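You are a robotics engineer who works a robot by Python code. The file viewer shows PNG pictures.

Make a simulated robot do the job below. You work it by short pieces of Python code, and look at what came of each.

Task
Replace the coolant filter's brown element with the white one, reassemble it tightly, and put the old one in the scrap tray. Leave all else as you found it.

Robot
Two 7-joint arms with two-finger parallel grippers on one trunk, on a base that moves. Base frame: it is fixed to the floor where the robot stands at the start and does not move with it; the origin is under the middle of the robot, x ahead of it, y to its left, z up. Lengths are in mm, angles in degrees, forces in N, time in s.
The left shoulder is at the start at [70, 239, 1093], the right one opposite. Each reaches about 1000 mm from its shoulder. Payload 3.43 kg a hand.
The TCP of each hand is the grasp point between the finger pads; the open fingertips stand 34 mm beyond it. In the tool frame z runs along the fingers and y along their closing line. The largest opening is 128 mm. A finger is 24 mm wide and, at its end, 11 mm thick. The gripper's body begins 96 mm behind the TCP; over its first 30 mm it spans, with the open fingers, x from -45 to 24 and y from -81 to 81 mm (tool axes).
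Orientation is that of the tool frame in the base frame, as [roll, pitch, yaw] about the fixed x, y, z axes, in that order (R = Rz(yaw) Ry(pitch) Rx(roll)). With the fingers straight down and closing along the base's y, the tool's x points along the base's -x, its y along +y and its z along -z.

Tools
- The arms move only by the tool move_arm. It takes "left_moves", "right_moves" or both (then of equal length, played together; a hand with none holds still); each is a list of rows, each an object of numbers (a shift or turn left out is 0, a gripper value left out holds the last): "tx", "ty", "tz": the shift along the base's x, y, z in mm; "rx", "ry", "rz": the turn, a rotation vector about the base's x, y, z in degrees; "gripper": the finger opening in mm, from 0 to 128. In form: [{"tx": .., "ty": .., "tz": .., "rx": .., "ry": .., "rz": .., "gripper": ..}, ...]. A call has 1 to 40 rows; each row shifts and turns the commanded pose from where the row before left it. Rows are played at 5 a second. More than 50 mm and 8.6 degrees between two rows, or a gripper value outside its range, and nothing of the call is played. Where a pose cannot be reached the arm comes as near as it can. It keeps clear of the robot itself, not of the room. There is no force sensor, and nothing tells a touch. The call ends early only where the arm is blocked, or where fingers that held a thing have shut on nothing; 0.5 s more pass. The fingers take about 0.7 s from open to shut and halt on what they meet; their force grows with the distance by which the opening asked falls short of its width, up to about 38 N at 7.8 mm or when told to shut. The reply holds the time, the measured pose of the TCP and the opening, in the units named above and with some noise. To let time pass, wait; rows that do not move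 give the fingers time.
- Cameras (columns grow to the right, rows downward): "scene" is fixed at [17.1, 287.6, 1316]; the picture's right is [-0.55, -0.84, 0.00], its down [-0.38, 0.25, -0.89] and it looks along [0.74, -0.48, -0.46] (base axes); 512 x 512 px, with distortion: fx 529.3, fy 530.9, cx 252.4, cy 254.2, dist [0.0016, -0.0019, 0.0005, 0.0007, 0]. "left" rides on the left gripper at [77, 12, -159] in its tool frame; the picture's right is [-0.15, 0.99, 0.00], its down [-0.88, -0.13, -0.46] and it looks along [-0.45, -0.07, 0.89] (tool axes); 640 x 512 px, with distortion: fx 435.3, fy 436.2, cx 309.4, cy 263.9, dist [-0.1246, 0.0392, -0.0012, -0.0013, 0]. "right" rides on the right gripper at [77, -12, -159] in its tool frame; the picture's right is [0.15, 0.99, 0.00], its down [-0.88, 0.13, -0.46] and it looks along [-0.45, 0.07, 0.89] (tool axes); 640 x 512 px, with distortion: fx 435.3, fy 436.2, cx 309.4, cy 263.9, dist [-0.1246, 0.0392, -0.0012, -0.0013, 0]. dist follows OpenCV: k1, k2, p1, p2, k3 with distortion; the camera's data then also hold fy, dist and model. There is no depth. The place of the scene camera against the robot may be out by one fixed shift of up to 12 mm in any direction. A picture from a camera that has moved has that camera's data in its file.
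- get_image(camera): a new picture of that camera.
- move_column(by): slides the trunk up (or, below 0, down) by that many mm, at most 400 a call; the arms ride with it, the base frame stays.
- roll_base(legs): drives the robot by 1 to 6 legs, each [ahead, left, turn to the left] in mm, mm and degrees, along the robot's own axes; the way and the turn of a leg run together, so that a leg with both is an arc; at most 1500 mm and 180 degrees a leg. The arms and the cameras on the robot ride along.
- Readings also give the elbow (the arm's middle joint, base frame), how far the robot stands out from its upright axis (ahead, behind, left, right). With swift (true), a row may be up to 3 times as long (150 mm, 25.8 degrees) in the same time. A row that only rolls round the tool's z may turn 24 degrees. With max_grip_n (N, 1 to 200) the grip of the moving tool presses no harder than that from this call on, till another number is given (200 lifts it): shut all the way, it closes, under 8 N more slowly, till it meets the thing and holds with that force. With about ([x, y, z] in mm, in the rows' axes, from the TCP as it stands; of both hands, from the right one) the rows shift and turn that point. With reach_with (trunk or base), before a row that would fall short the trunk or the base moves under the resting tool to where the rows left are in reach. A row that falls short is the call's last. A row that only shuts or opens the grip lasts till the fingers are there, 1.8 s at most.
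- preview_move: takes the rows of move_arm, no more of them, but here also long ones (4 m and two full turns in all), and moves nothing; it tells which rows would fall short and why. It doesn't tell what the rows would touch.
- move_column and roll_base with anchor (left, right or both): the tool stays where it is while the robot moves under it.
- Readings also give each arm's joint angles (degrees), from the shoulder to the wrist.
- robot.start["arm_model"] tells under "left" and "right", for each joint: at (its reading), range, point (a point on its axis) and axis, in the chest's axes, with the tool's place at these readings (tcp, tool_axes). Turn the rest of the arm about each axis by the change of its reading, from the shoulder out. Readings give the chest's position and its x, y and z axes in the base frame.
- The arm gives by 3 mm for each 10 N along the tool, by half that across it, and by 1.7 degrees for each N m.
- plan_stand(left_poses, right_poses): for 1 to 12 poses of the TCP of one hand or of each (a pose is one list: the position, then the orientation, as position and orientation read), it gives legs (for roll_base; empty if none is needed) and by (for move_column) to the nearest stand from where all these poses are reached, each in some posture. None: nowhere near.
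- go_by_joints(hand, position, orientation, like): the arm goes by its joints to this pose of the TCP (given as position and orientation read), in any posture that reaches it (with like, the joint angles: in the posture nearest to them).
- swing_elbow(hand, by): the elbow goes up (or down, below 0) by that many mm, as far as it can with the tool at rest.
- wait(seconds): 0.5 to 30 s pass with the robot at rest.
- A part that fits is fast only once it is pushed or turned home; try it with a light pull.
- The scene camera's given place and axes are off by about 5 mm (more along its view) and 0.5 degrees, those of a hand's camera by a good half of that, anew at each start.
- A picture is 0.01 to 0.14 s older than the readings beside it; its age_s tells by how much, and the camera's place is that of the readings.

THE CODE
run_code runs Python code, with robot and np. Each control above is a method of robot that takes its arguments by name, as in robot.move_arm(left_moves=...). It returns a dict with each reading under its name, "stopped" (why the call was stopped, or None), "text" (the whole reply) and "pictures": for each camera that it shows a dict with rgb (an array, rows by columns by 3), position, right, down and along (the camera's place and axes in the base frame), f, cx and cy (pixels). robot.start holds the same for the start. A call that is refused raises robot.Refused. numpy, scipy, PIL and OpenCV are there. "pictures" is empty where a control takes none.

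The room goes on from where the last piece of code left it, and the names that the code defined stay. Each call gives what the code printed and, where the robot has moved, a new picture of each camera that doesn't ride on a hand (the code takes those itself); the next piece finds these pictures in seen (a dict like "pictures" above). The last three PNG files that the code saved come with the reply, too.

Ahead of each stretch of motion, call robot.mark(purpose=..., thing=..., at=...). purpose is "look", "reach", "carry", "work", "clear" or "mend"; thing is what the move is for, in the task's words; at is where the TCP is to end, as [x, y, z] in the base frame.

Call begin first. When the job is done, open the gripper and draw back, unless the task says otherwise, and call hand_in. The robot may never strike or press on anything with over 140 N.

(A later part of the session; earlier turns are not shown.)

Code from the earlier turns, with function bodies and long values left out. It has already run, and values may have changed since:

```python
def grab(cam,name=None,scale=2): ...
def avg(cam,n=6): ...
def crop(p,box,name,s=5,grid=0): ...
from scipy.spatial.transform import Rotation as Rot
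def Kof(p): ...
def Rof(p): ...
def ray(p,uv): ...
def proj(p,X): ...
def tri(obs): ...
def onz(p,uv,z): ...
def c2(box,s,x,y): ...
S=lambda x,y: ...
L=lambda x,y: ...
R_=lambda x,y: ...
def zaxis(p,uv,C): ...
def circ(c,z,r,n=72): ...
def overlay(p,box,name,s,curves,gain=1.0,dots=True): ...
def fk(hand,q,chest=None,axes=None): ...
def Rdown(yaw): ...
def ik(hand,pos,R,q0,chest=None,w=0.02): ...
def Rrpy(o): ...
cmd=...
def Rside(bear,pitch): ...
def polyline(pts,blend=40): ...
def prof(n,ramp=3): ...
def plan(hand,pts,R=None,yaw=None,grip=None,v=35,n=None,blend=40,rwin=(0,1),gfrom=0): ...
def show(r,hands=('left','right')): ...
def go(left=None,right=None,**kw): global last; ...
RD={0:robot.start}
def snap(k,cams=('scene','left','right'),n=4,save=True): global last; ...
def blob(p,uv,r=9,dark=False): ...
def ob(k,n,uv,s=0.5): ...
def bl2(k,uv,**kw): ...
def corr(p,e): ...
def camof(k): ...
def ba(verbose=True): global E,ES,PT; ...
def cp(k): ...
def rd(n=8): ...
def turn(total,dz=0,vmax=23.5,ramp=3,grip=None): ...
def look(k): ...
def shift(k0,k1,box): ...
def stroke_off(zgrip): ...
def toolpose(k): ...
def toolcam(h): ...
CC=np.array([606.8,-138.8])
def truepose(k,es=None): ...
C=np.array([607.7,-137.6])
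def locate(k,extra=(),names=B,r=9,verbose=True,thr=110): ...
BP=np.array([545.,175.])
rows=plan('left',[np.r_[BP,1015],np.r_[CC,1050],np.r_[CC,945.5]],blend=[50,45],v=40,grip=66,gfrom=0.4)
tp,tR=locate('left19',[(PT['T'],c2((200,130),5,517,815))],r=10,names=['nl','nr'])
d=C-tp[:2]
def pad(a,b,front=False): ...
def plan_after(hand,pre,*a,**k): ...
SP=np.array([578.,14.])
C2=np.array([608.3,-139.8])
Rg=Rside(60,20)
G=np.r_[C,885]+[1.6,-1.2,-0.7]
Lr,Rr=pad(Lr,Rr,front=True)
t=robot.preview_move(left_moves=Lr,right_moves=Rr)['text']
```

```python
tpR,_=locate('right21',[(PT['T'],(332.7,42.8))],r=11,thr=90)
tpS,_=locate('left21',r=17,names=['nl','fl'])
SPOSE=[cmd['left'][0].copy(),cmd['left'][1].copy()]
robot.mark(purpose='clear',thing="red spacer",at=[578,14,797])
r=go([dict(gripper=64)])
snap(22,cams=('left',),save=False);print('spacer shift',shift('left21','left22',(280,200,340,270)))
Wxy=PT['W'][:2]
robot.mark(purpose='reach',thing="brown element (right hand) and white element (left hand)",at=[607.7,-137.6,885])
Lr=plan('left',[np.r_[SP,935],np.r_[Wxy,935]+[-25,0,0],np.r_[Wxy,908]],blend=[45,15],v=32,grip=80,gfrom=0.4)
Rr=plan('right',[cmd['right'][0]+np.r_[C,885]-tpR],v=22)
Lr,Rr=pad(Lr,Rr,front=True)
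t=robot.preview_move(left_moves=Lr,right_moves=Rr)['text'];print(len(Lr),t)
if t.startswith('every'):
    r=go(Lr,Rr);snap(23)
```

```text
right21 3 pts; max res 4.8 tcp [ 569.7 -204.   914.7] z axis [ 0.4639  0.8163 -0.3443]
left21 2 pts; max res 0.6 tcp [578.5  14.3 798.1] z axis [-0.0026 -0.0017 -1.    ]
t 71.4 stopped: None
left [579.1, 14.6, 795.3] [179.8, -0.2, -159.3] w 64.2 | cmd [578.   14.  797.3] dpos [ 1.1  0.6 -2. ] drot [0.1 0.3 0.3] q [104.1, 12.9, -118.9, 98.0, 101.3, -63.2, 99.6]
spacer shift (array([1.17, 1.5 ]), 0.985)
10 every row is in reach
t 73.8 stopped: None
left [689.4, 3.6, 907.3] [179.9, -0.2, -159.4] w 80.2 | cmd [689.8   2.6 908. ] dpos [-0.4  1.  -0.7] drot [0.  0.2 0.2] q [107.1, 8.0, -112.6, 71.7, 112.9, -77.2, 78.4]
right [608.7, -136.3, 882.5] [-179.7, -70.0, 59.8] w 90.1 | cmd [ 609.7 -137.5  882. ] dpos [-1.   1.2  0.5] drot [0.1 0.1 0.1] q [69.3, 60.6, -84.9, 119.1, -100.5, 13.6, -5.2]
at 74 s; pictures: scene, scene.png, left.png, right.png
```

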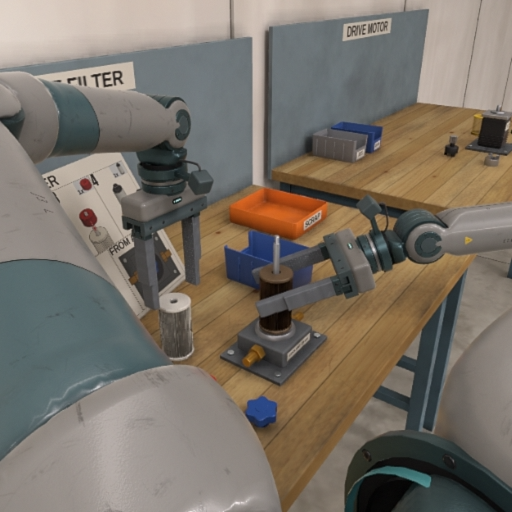

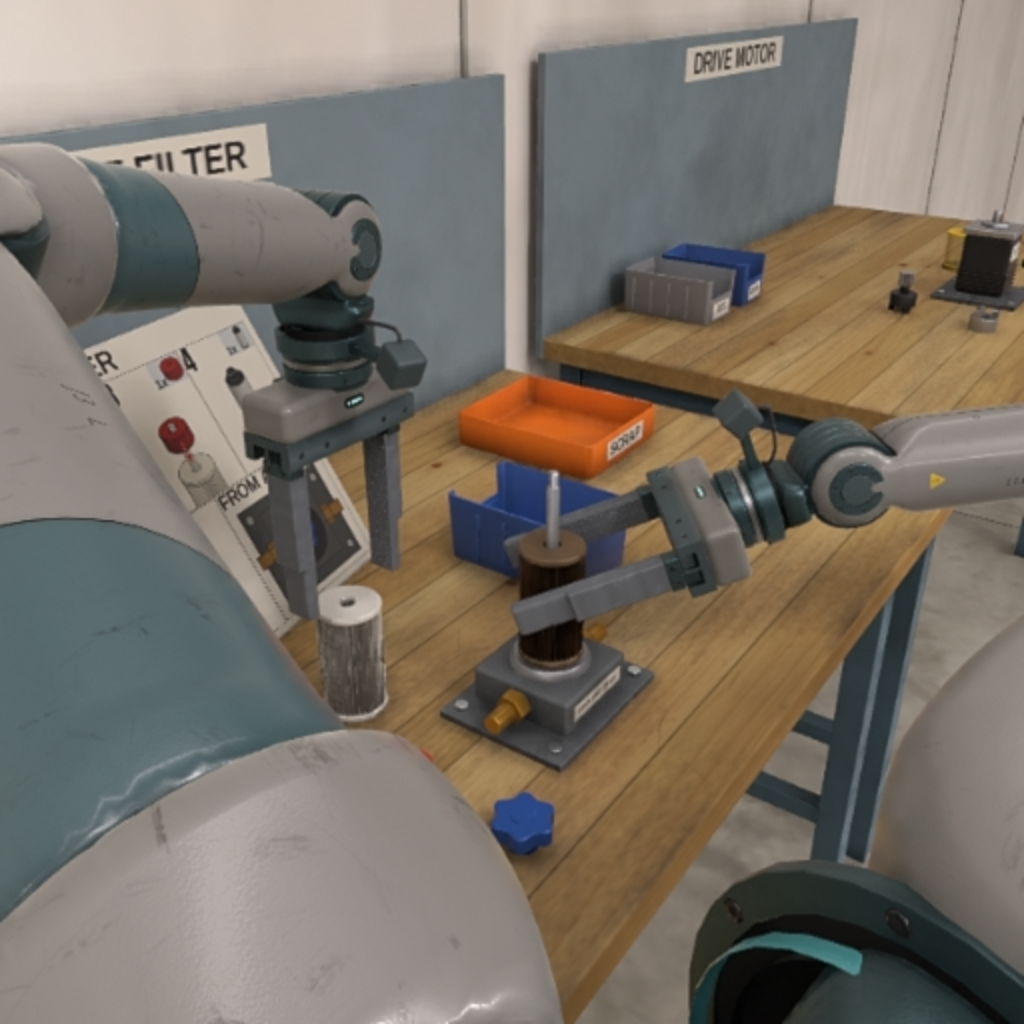

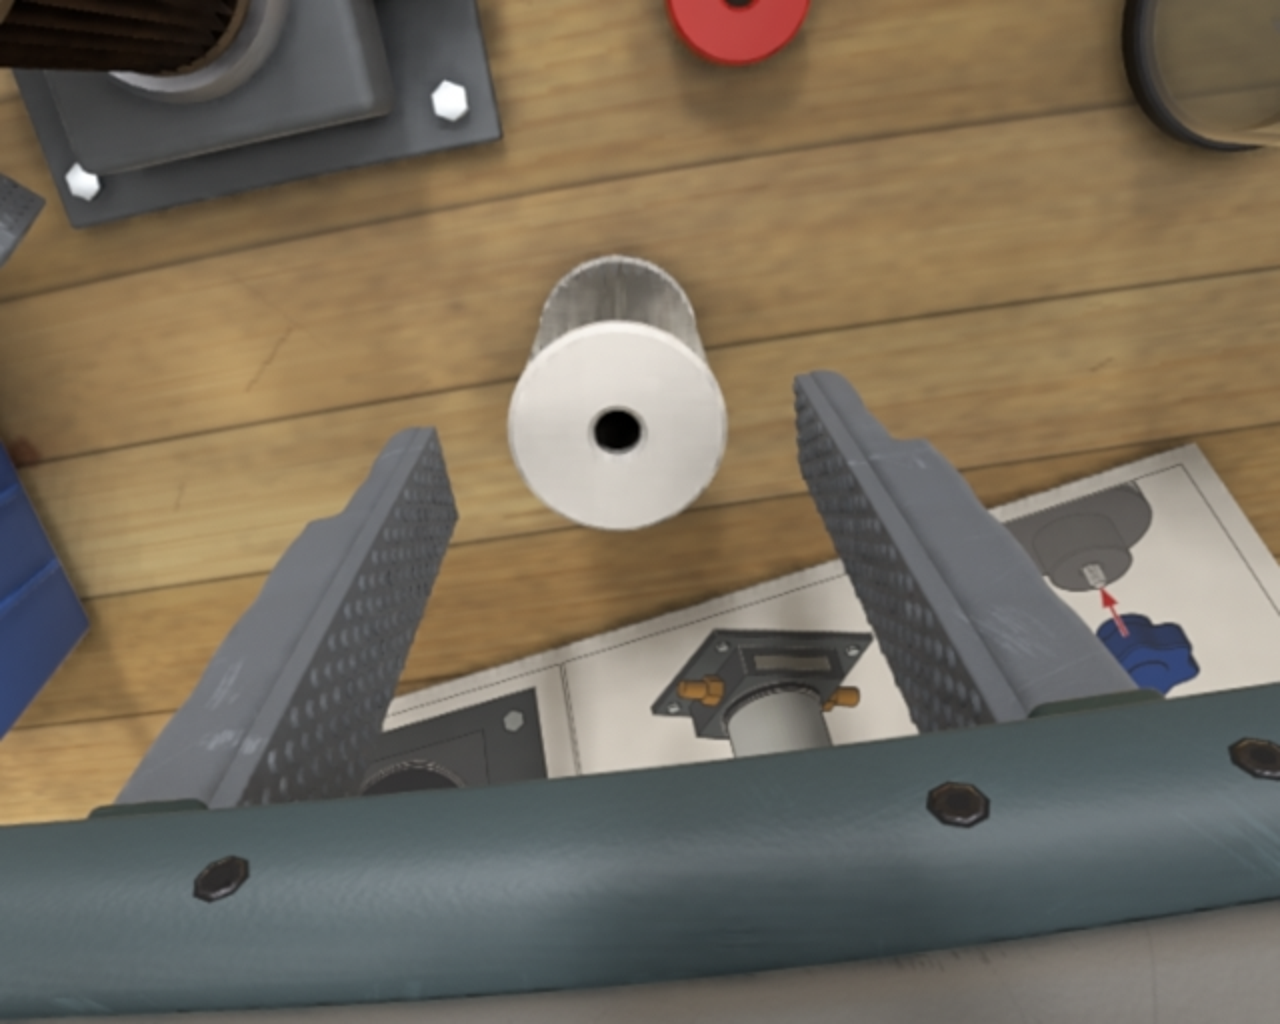

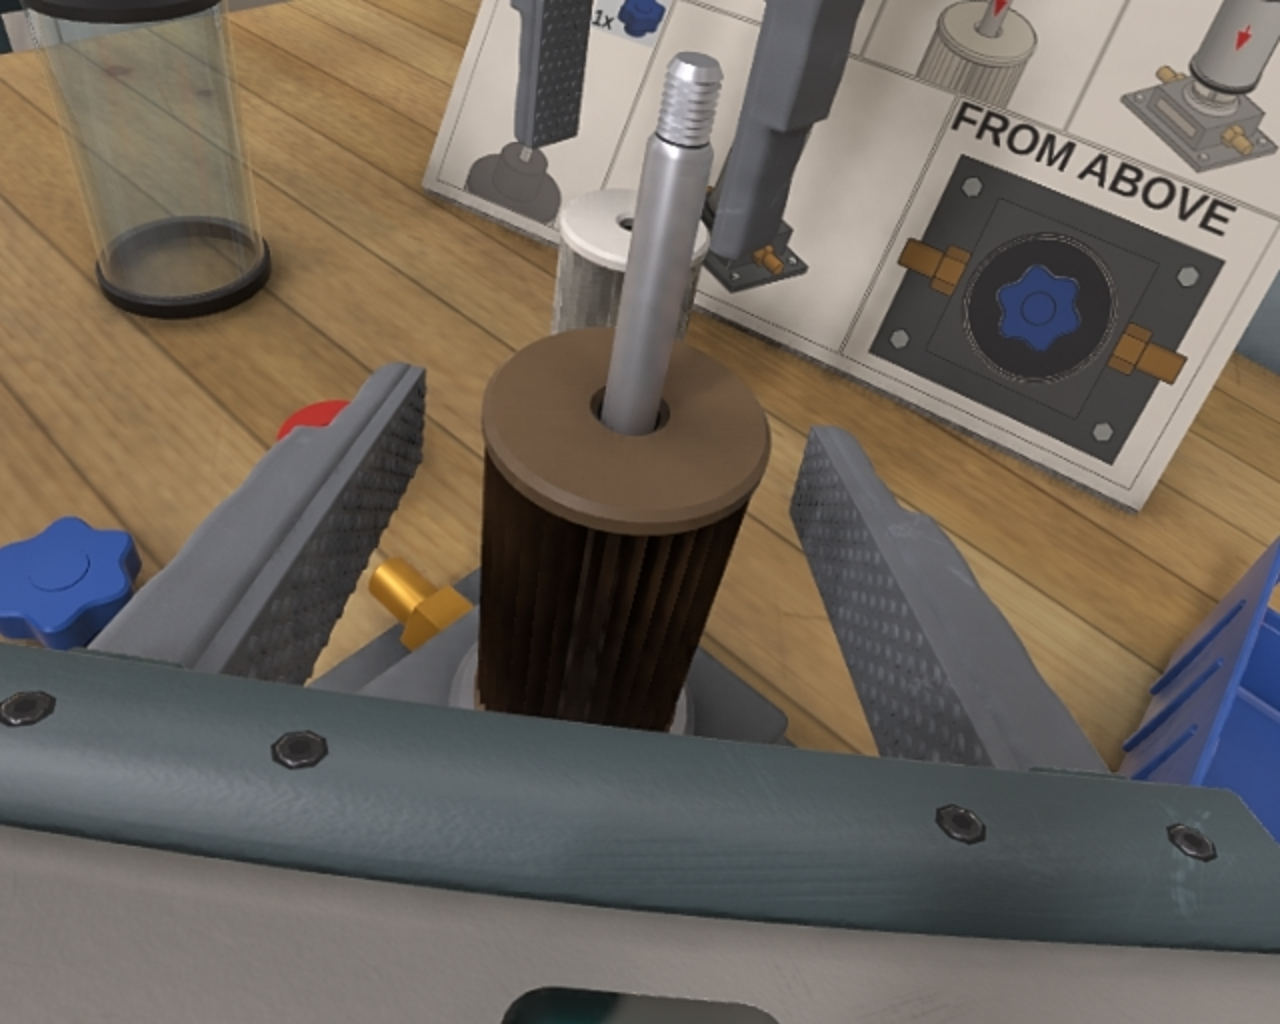

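```python
tpR,tRR=locate('right23',[(PT['T'],(346.6,30.0))],names=[])
el=onz(cp('right23'),(314.3,204.8),909.5);print('brown top',el.round(1),'in tool',(tRR.T@(el-tpR)).round(1))
tpL,tRL=locate('left23',[(PT['W'],(308.2,214.8))],r=13,names=['fl','fr'])
print('white in tool',(tRL.T@(PT['W']-tpL)).round(1))
dy=(tRR.T@(el-tpR))[1];dR=tRR[:,1]*dy*0.8
dL=PT['W'][:2]-tpL[:2]
Lr=plan('left',[np.r_[cmd['left'][0][:2]+dL,845]],v=22)
Rr=[dict(tx=float(dR[0]),ty=float(dR[1]))]+[dict(gripper=0) for i in range(len(Lr)-1)]
print(dR,dL,len(Lr))
if abs(dy)<4 and np.linalg.norm(dL)<4:
    r=go(Lr,Rr);snap(24)
```

```text
right23 1 pts; max res 0.3 tcp [ 609.  -136.1  883.3] z axis [ 0.4667  0.8157 -0.3417]
brown top [ 607.9 -137.9  909.5] in tool [ 23.9  -0.2 -11. ]
left23 3 pts; max res 1.7 tcp [688.9   3.3 906.7] z axis [-0.0062  0.0004 -1.    ]
white in tool [-0.9 -1.1 46.9]
[-0.12238428  0.07014868  0.00031619] [ 0.95663054 -0.70786473] 4
t 75.2 stopped: None
left [690.4, 2.2, 844.6] [179.9, 0.1, -159.2] w 80.2 | cmd [690.8   1.9 845. ] dpos [-0.4  0.3 -0.4] drot [ 0.1 -0.1  0.4] q [102.8, 7.4, -114.9, 72.1, 109.9, -72.5, 79.4]
right [609.2, -136.2, 882.4] [-179.5, -70.1, 59.7] w 52.8 | cmd [ 609.6 -137.4  882. ] dpos [-0.4  1.2  0.4] drot [0.2 0.1 0.2] q [69.4, 60.6, -84.9, 119.0, -99.7, 13.5, -5.8]
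at 75 s; pictures: scene, scene.png, left.png, right.png
```

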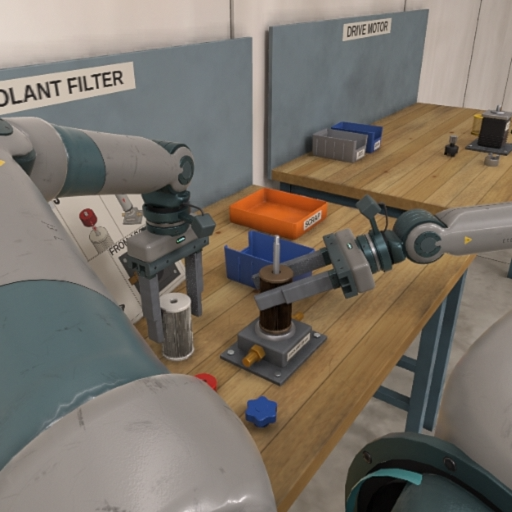

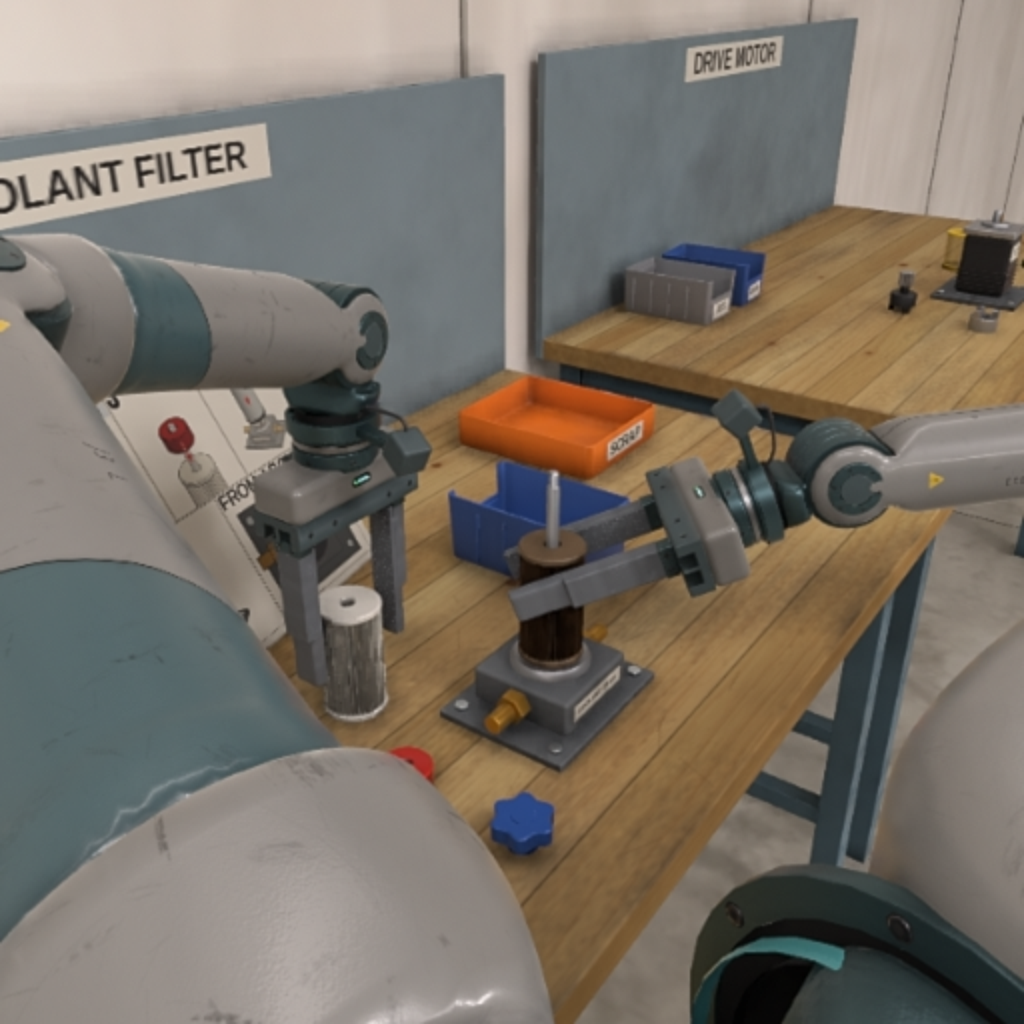

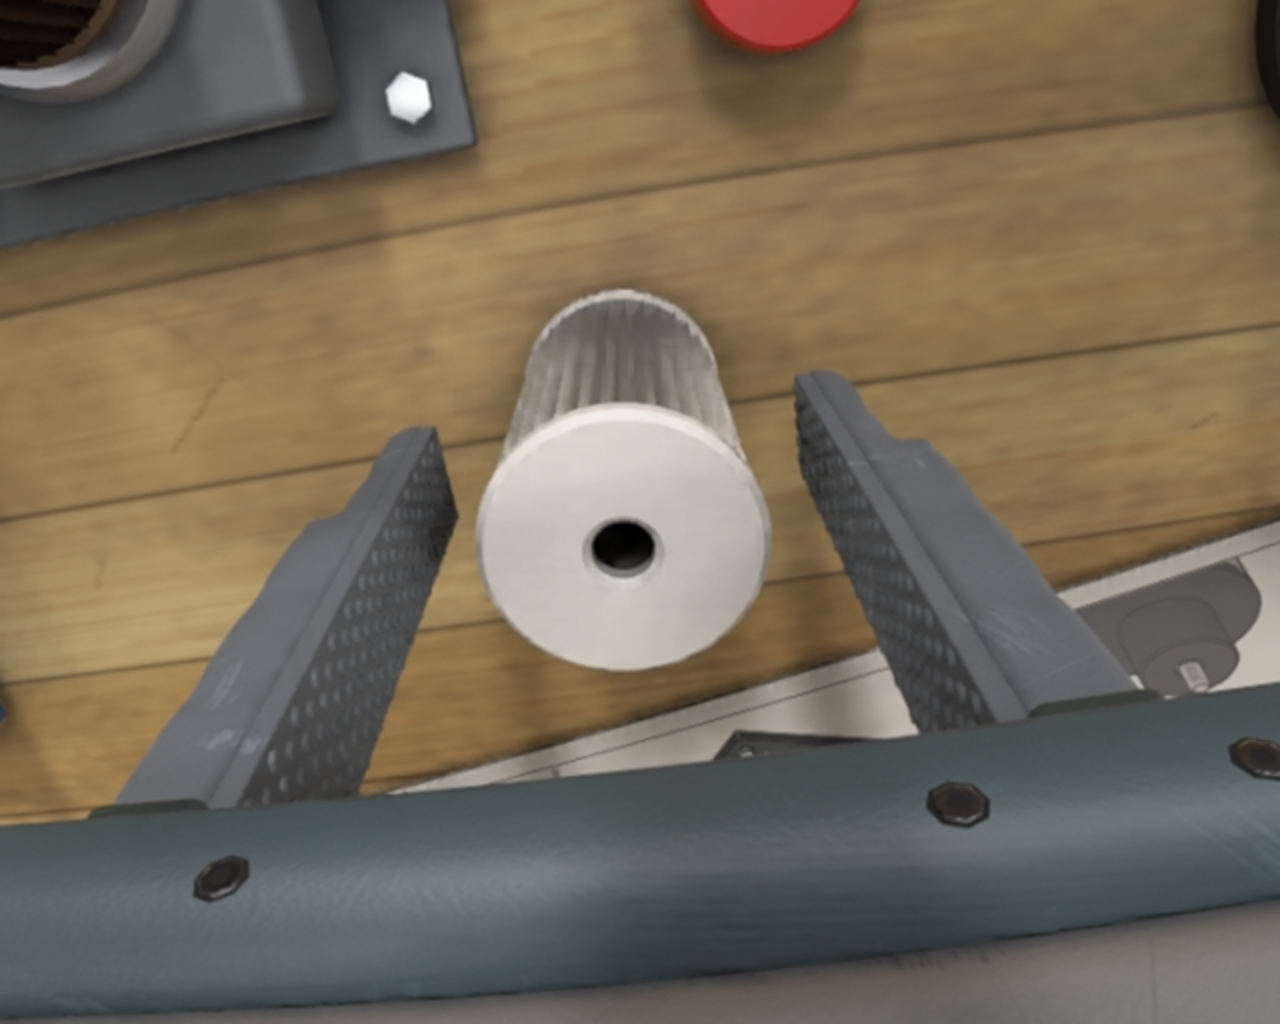

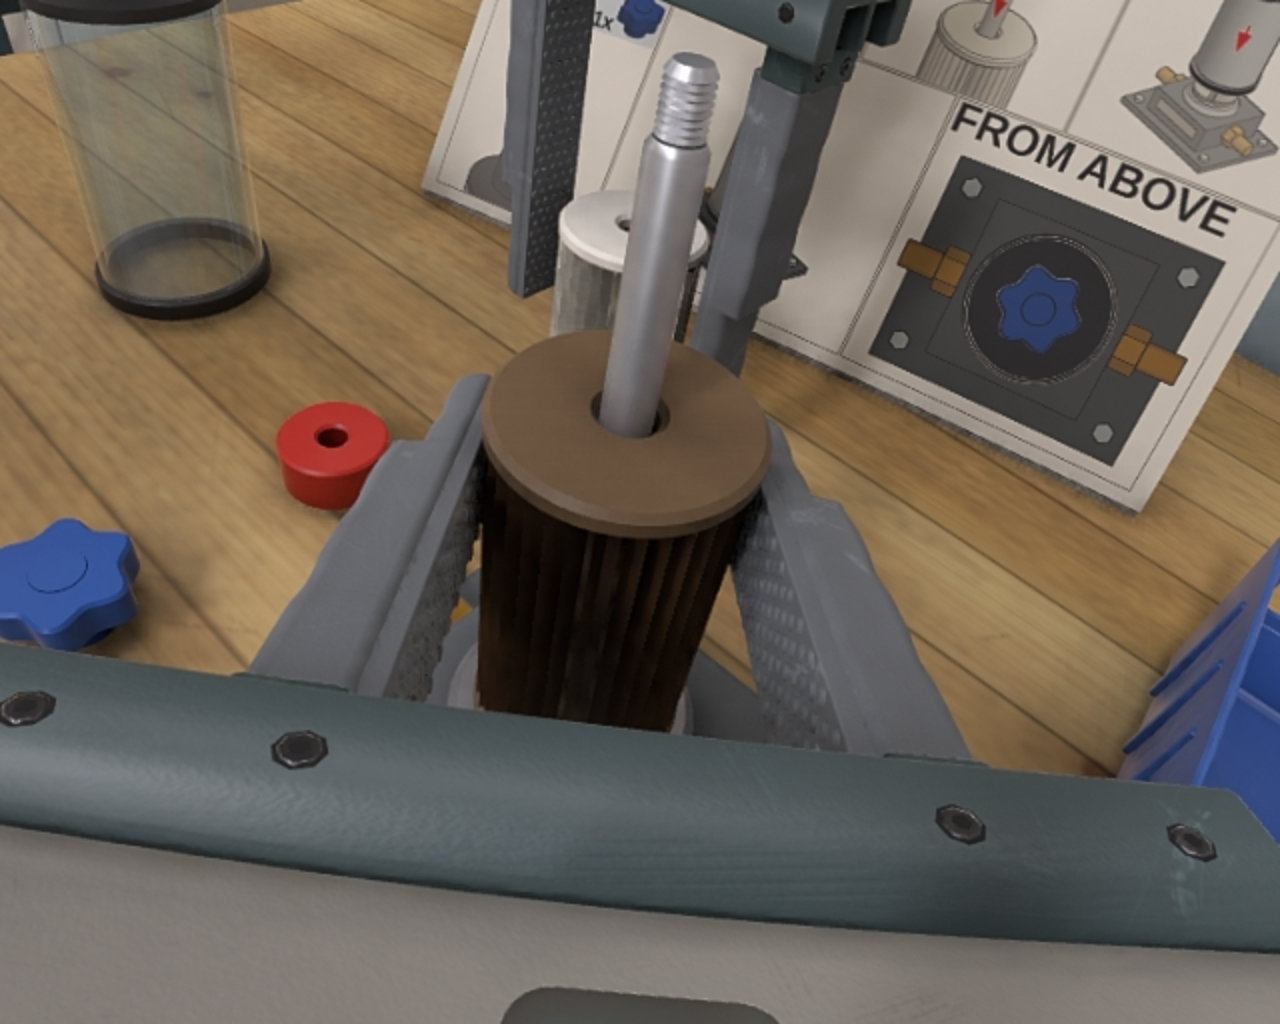

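```python
tcL=toolcam('left');tcR=toolcam('right')
print('white top in tool',onz(tcL,(311.2,274.4),-15.3).round(1))
for pos,b in [((530,-345,985),30),((520,-340,975),32),((440,-300,985),88),((495,-330,975),60),((450,-320,975),85)]:
    Rt=Rside(b,20);print(pos,b,[proj(tcR,Rt.T@(np.r_[C,z]-pos)).round() for z in (1010,971,910,810)])
    rows=[dict(tz=185)];rows=plan_after('right',rows,[pos],R=Rt)
    print(robot.preview_move(right_moves=rows)['text'])
```

```text
white top in tool [ -0.3   0.2 -15.3]
(530, -345, 985) 30 [array([112.,   9.]), array([121.,  66.]), array([132., 140.]), array([147., 230.])]
every row is in reach
(520, -340, 975) 32 [array([139.,  -9.]), array([145.,  49.]), array([154., 125.]), array([165., 217.])]
every row is in reach
(440, -300, 985) 88 [array([554.,  85.]), array([528., 134.]), array([494., 196.]), array([451., 274.])]
every row is in reach
(495, -330, 975) 60 [array([331.,   1.]), array([323.,  53.]), array([312., 121.]), array([298., 208.])]
every row is in reach
(450, -320, 975) 85 [array([522.,  50.]), array([499.,  99.]), array([470., 164.]), array([431., 245.])]
every row is in reach
at 75 s; pictures: scene
```

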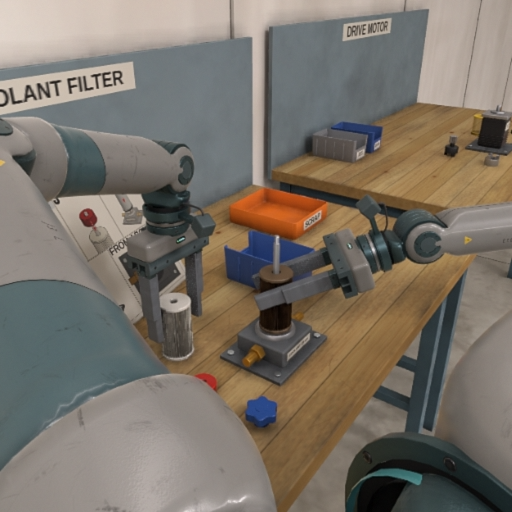

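```python
robot.mark(purpose='carry',thing="brown element, off the filter's rod",at=[530,-345,990])
g=cmd['right'][0].copy()
pre=[dict(tz=x) for x in (4,9,15,22,26,26,26,24,20)]
Rr=plan_after('right',pre,[g+[0,0,205],[560,-270,1070],[530,-345,990]],R=Rside(30,20),blend=[25,60],v=36,rwin=(0.15,1))
Lr=[dict(gripper=0) for w in Rr]
t=robot.preview_move(left_moves=Lr,right_moves=Rr)['text'];print(len(Rr),t)
if t.startswith('every'):
    r=go(Lr,Rr);snap(25)
```

```text
19 every row is in reach
t 79.5 stopped: None
left [690.1, 1.8, 844.5] [179.8, 0.0, -159.3] w 52.7 | cmd [690.8   1.9 845. ] dpos [-0.7 -0.1 -0.5] drot [0.2 0.1 0.3] q [102.6, 7.3, -114.9, 71.7, 110.0, -72.7, 79.2]
right [529.4, -342.6, 990.6] [-179.8, -69.8, 30.0] w 52.8 | cmd [ 530. -345.  990.] dpos [-0.6  2.4  0.6] drot [-0.   0.2  0.2] q [76.3, 93.7, -80.9, 139.1, -134.0, 22.3, 44.3]
at 80 s; pictures: scene, scene.png, left.png, right.png
```

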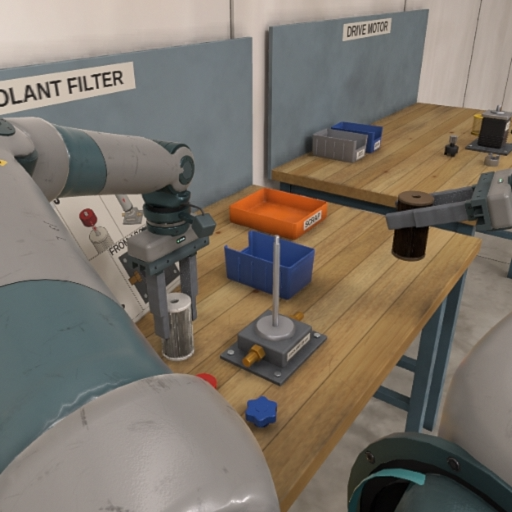

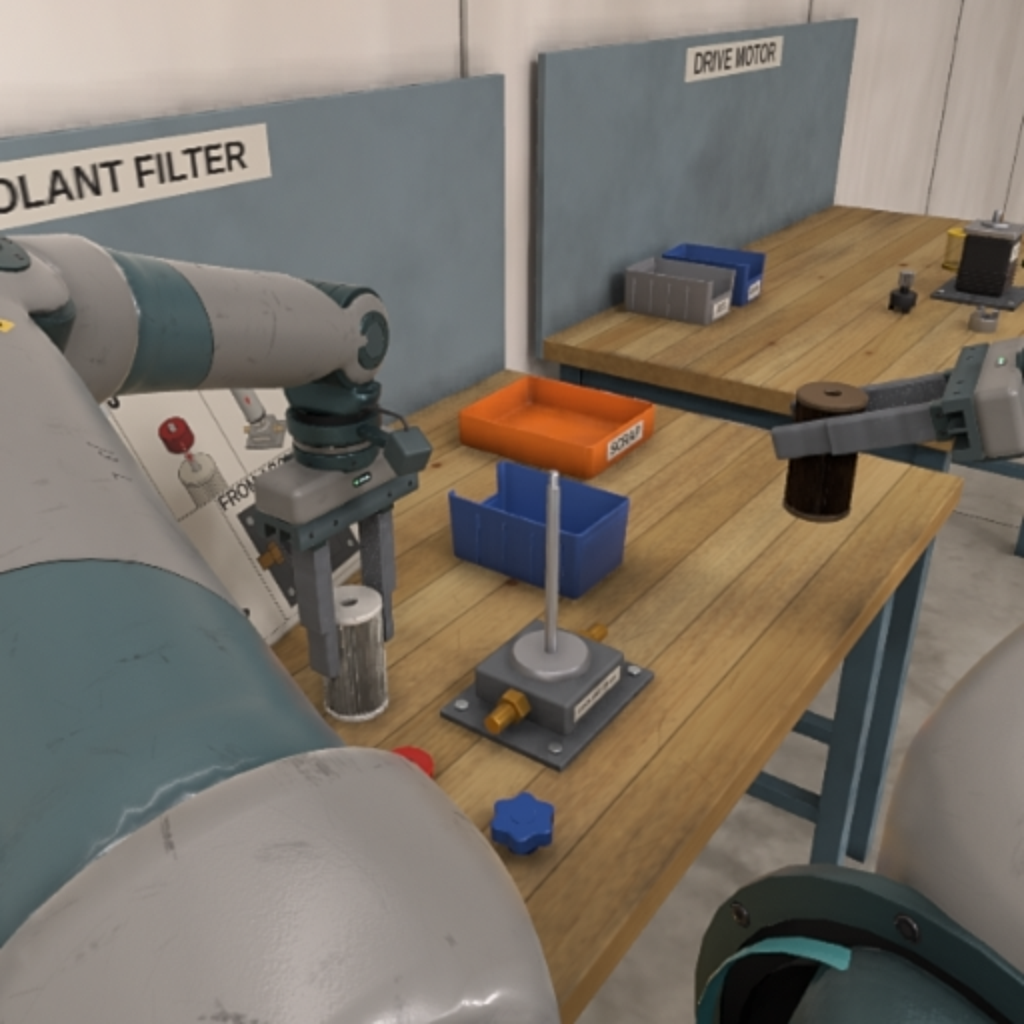

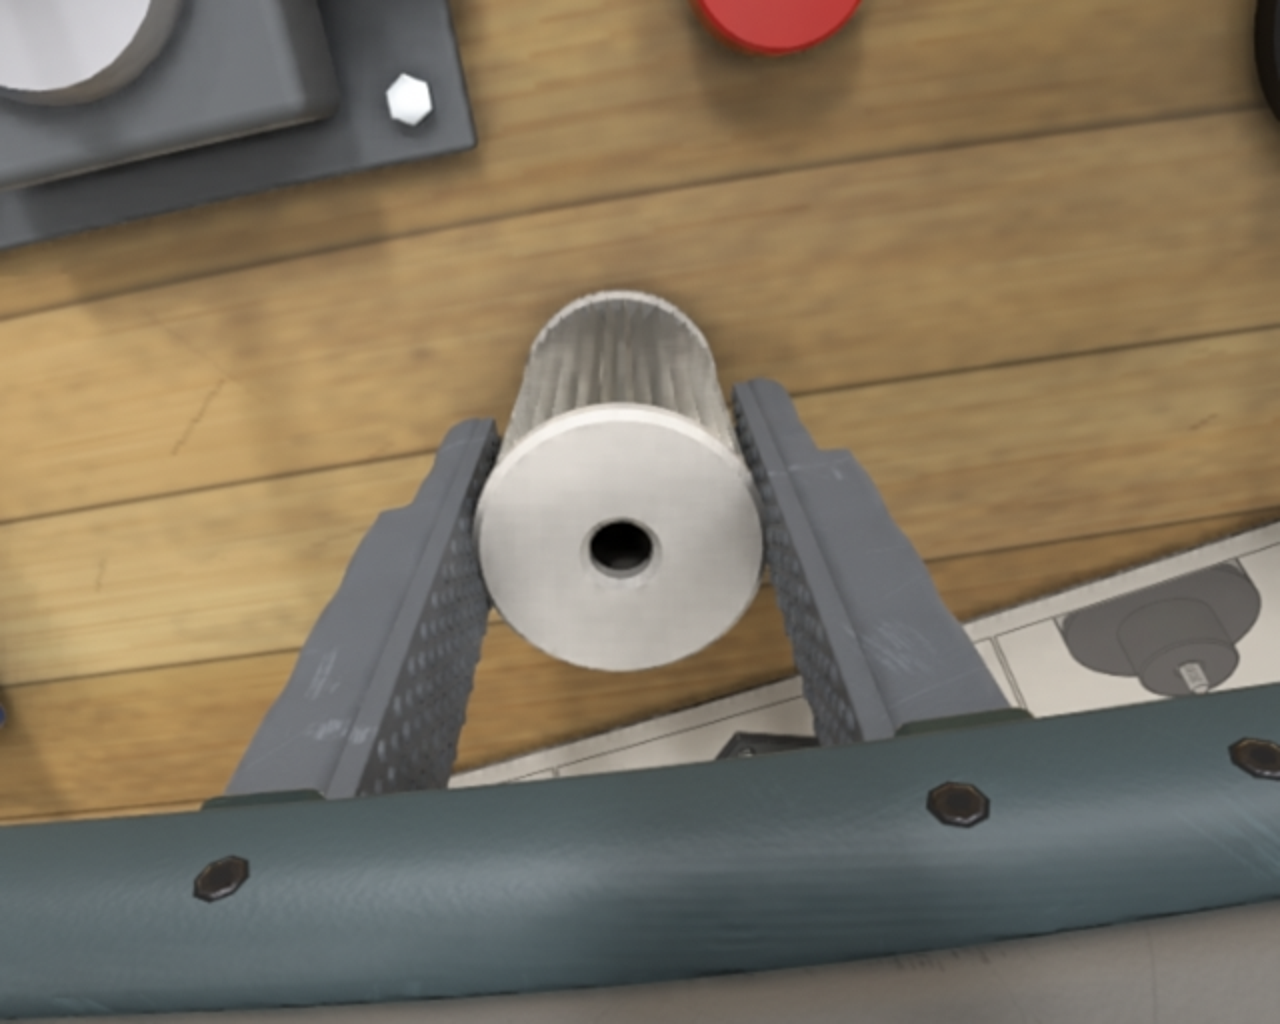

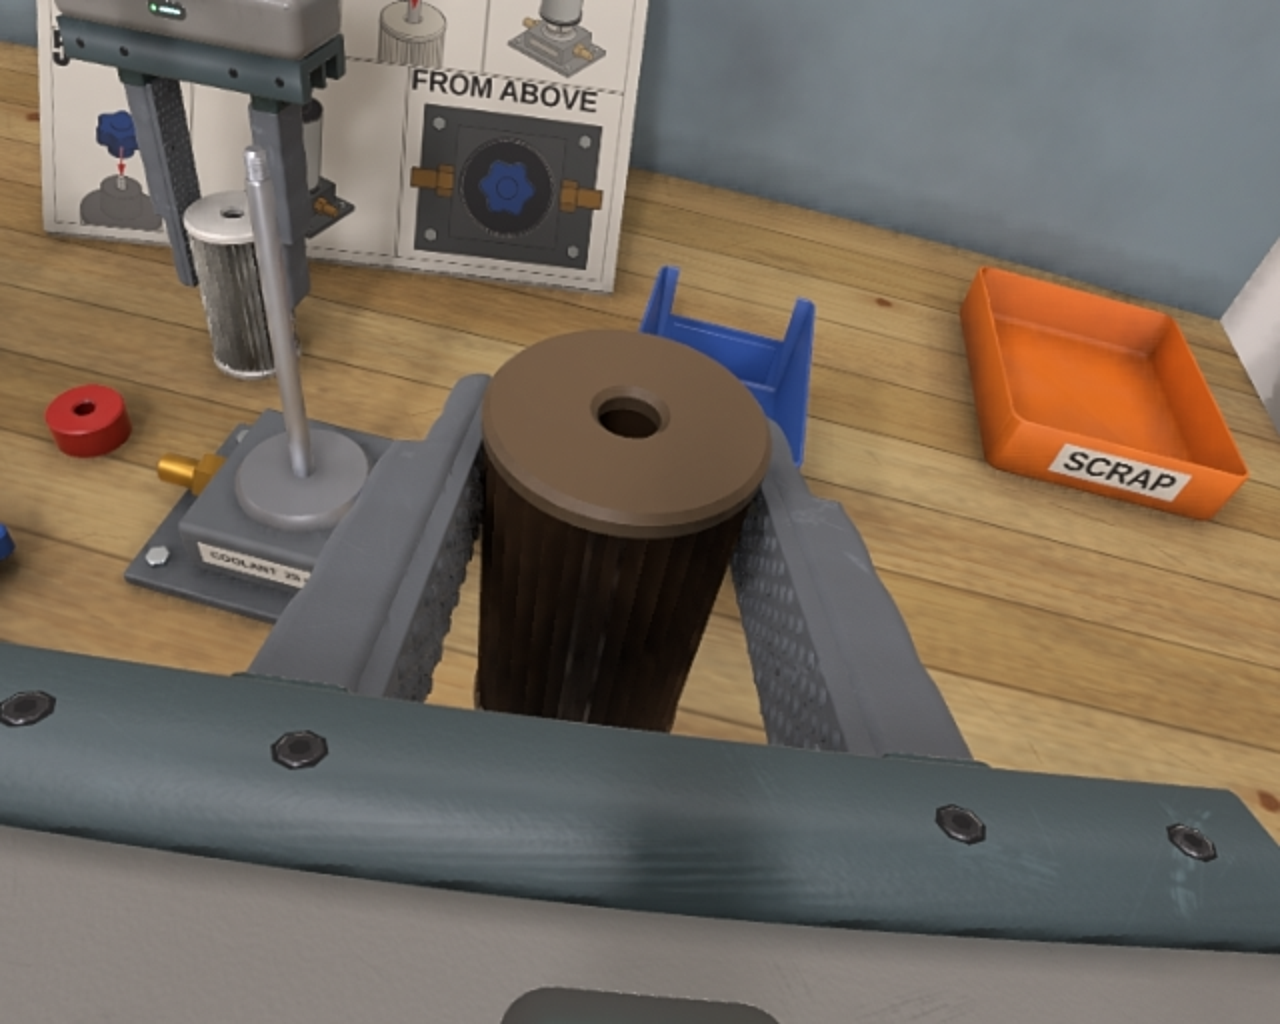

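```python
robot.mark(purpose='carry',thing="white element",at=[607.7,-137.6,1072])
C3=np.array([607.8,-139.3])
rows=plan('left',[np.r_[cmd['left'][0][:2],960],[645,-75,1100],np.r_[C3,1100],np.r_[C3,1072]],blend=[70,35,22],v=36)
t=robot.preview_move(left_moves=rows)['text'];print(len(rows),t)
if t.startswith('every'):
    r=go(rows);snap(26,save=False)
    tp,tR=locate('left26',names=['nl','nr'])
    locate('right26',[(PT['T'],(127,74.5))],names=['nl'])
    def tcirc(tp,tR,z,r,c=(0,0),n=72): return circ(c,z,r,n)@tR.T+tp
    cur=[tcirc(tp,tR,84,26.8,(-.4,-.3)),circ(C,971.2,3,12)]
    overlay(cp('left26'),(200,40,420,350),'a',4,cur,1.1)
    overlay(cp('right26'),(70,0,180,120),'b',9,cur,1.2)
    overlay(cp('scene26'),(240,170,320,270),'c',10,cur,1.2)
```

```text
13 every row is in reach
t 82.7 stopped: None
left [607.5, -138.2, 1071.3] [179.8, 0.0, -159.2] w 52.7 | cmd [ 607.8 -139.3 1072. ] dpos [-0.3  1.1 -0.7] drot [0.2 0.1 0.4] q [119.9, -6.4, -104.0, 63.3, 124.1, -89.3, 86.4]
left26 2 pts; max res 0.4 tcp [ 606.9 -138.6 1072.1] z axis [-0.0033  0.0028 -1.    ]
right26 2 pts; max res 2.5 tcp [ 529.  -342.7  991.5] z axis [ 0.81    0.4734 -0.3461]
at 83 s; pictures: scene, a.png, b.png, c.png
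```

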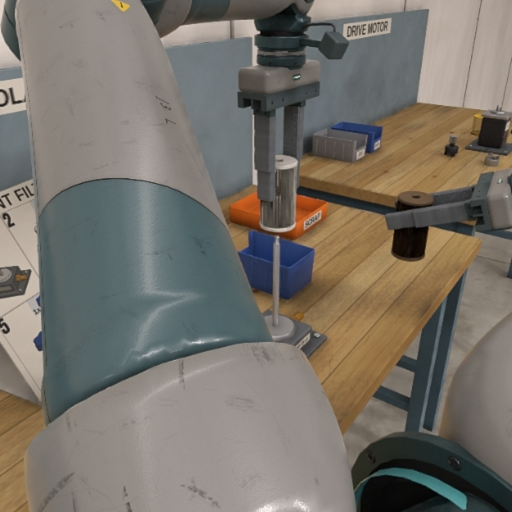

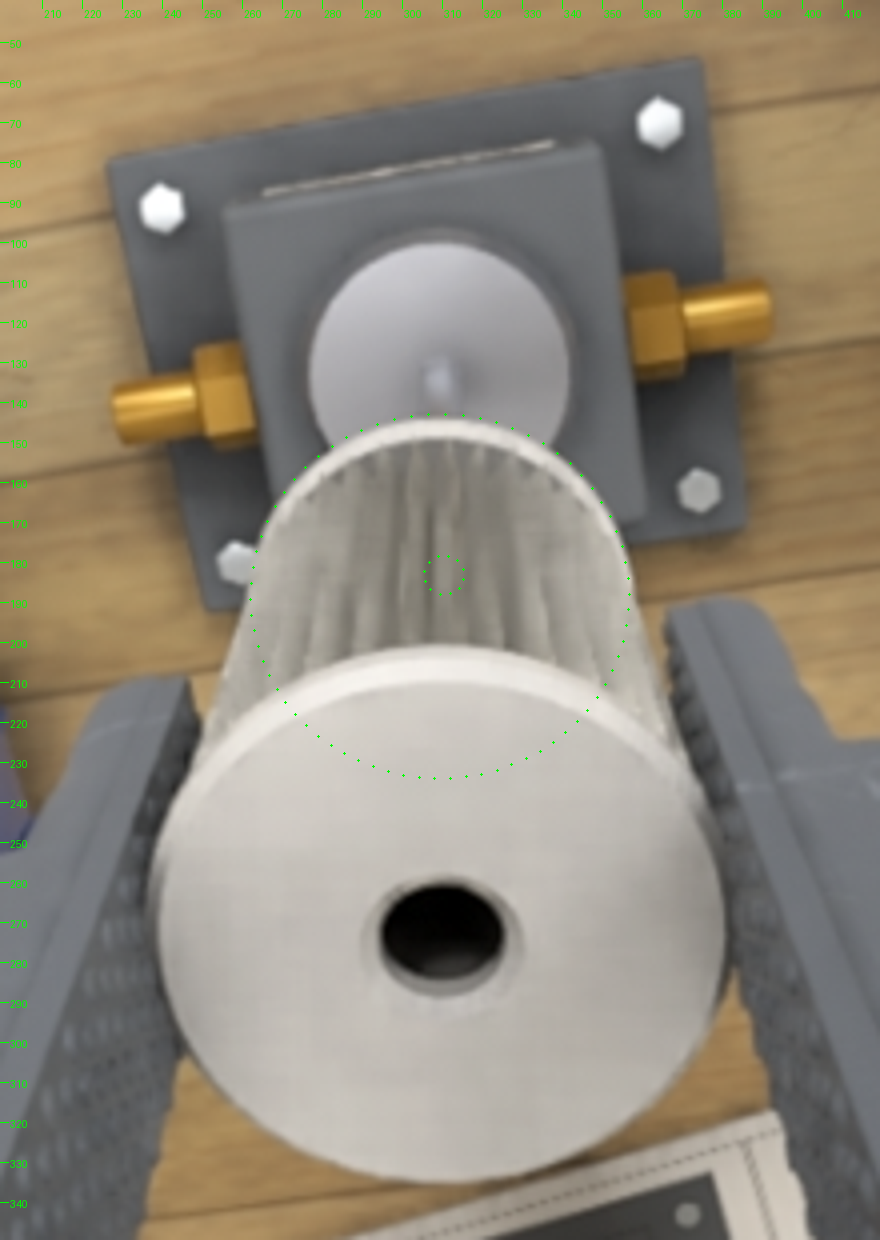

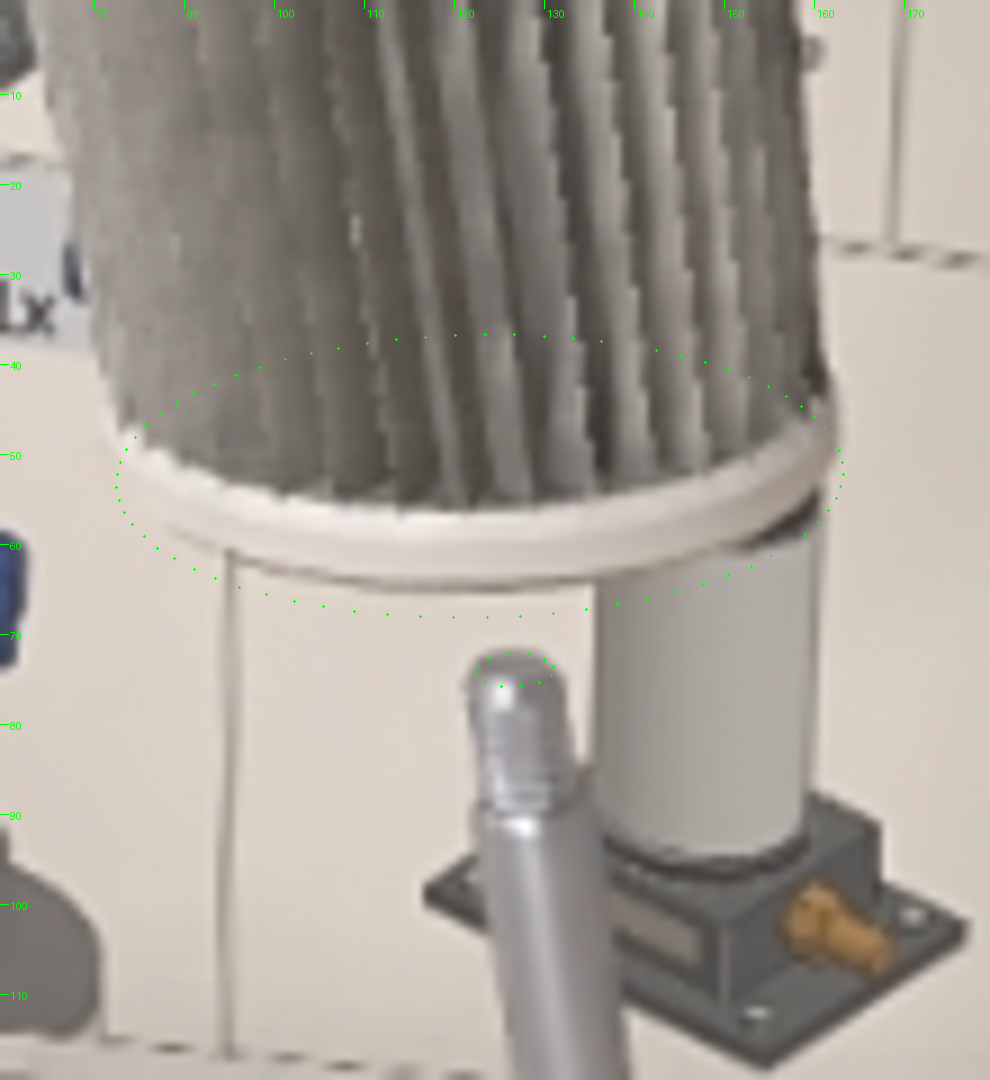

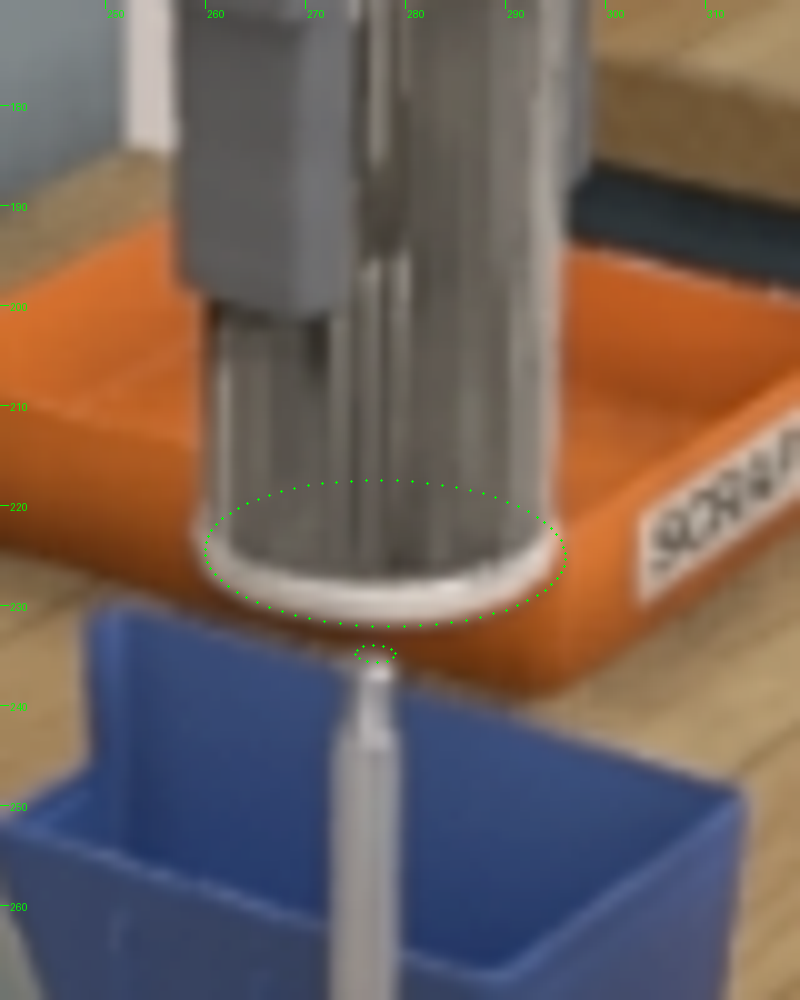

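```python
def lat(p,uv):
    o,d=ray(p,uv);n=np.array([-d[1],d[0]]);n/=np.linalg.norm(n);return (o[:2]-C)@n
def offset(views):
    A=[];b=[]
    for k,box,s,objs,refs in views:
        p=cp(k);v=C-p['position'][:2];n=np.array([-v[1],v[0]]);n/=np.linalg.norm(n)
        l=[lat(p,c2(box,s,*q)) for q in objs];m=[lat(p,c2(box,s,*q)) for q in refs]
        print(k,np.round(l,1),np.round(m,1));A.append(n);b.append(np.mean(l)-np.mean(m))
    return np.linalg.lstsq(np.array(A),np.array(b),rcond=None)[0]
d=offset([('right26',(70,0),9,[(112,450),(838,425)],[(467,690),(566,685)]),('scene26',(240,170),10,[(192,540),(565,540)],[(333,760),(402,760)])]);print(d)
tp,tR=locate('left26',names=['nl','nr','fl']);print(tp+tR@[-.8,-.3,84]-np.r_[C,971.2])
```

```text
right26 [ 26.6 -26.8] [ 3.9 -3.8]
scene26 [ 27.7 -27.7] [ 6.1 -4.4]
[-0.36300831 -0.71256266]
left26 3 pts; max res 0.9 tcp [ 606.8 -138.5 1071.9] z axis [-0.0034  0.0027 -1.    ]
[-0.34037154 -0.63862531 16.69286158]
at 83 s; pictures: none, as the robot has not moved
```

```python
robot.mark(purpose='carry',thing="white element, onto the filter's rod",at=[607.7,-137.6,894])
r=go([dict(tx=.4,ty=.5,tz=-7),dict(tz=-8),dict(tz=-7),dict(tz=-7),dict(tz=-9)])
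if not r['stopped'] and abs(r['left_position'][2]-cmd['left'][0][2])<3:
    snap(27,cams=('left',),save=False,n=2);sh=shift('left26','left27',(280,245,340,300));print(sh)
    if np.abs(sh[0]).max()<2.5:
        rows=plan('left',[np.r_[cmd['left'][0][:2]+[0,-.4],899]],v=22)+[dict(tz=-4),dict(tz=-2.5)]
        r=go(rows)
snap(28);print(shift('left26','left28',(240,200,380,250)))
```

```text
t 84.2 stopped: None
left [608.8, -137.3, 1033.5] [179.8, 0.0, -159.2] w 52.7 | cmd [ 608.2 -138.8 1034. ] dpos [ 0.6  1.5 -0.5] drot [0.2 0.1 0.4] q [117.7, -5.6, -105.9, 67.0, 122.7, -85.2, 88.0]
(array([0., 0.]), 1.0)
t 86.7 stopped: None
left [607.5, -138.5, 892.8] [179.8, 0.0, -159.3] w 52.7 | cmd [ 608.2 -139.2  892.5] dpos [-0.7  0.7  0.3] drot [0.2 0.1 0.3] q [108.0, -5.8, -111.9, 73.4, 114.9, -73.8, 92.7]
(array([ 0.17, -0.17]), 0.972)
at 87 s; pictures: scene, scene.png, left.png, right.png
```

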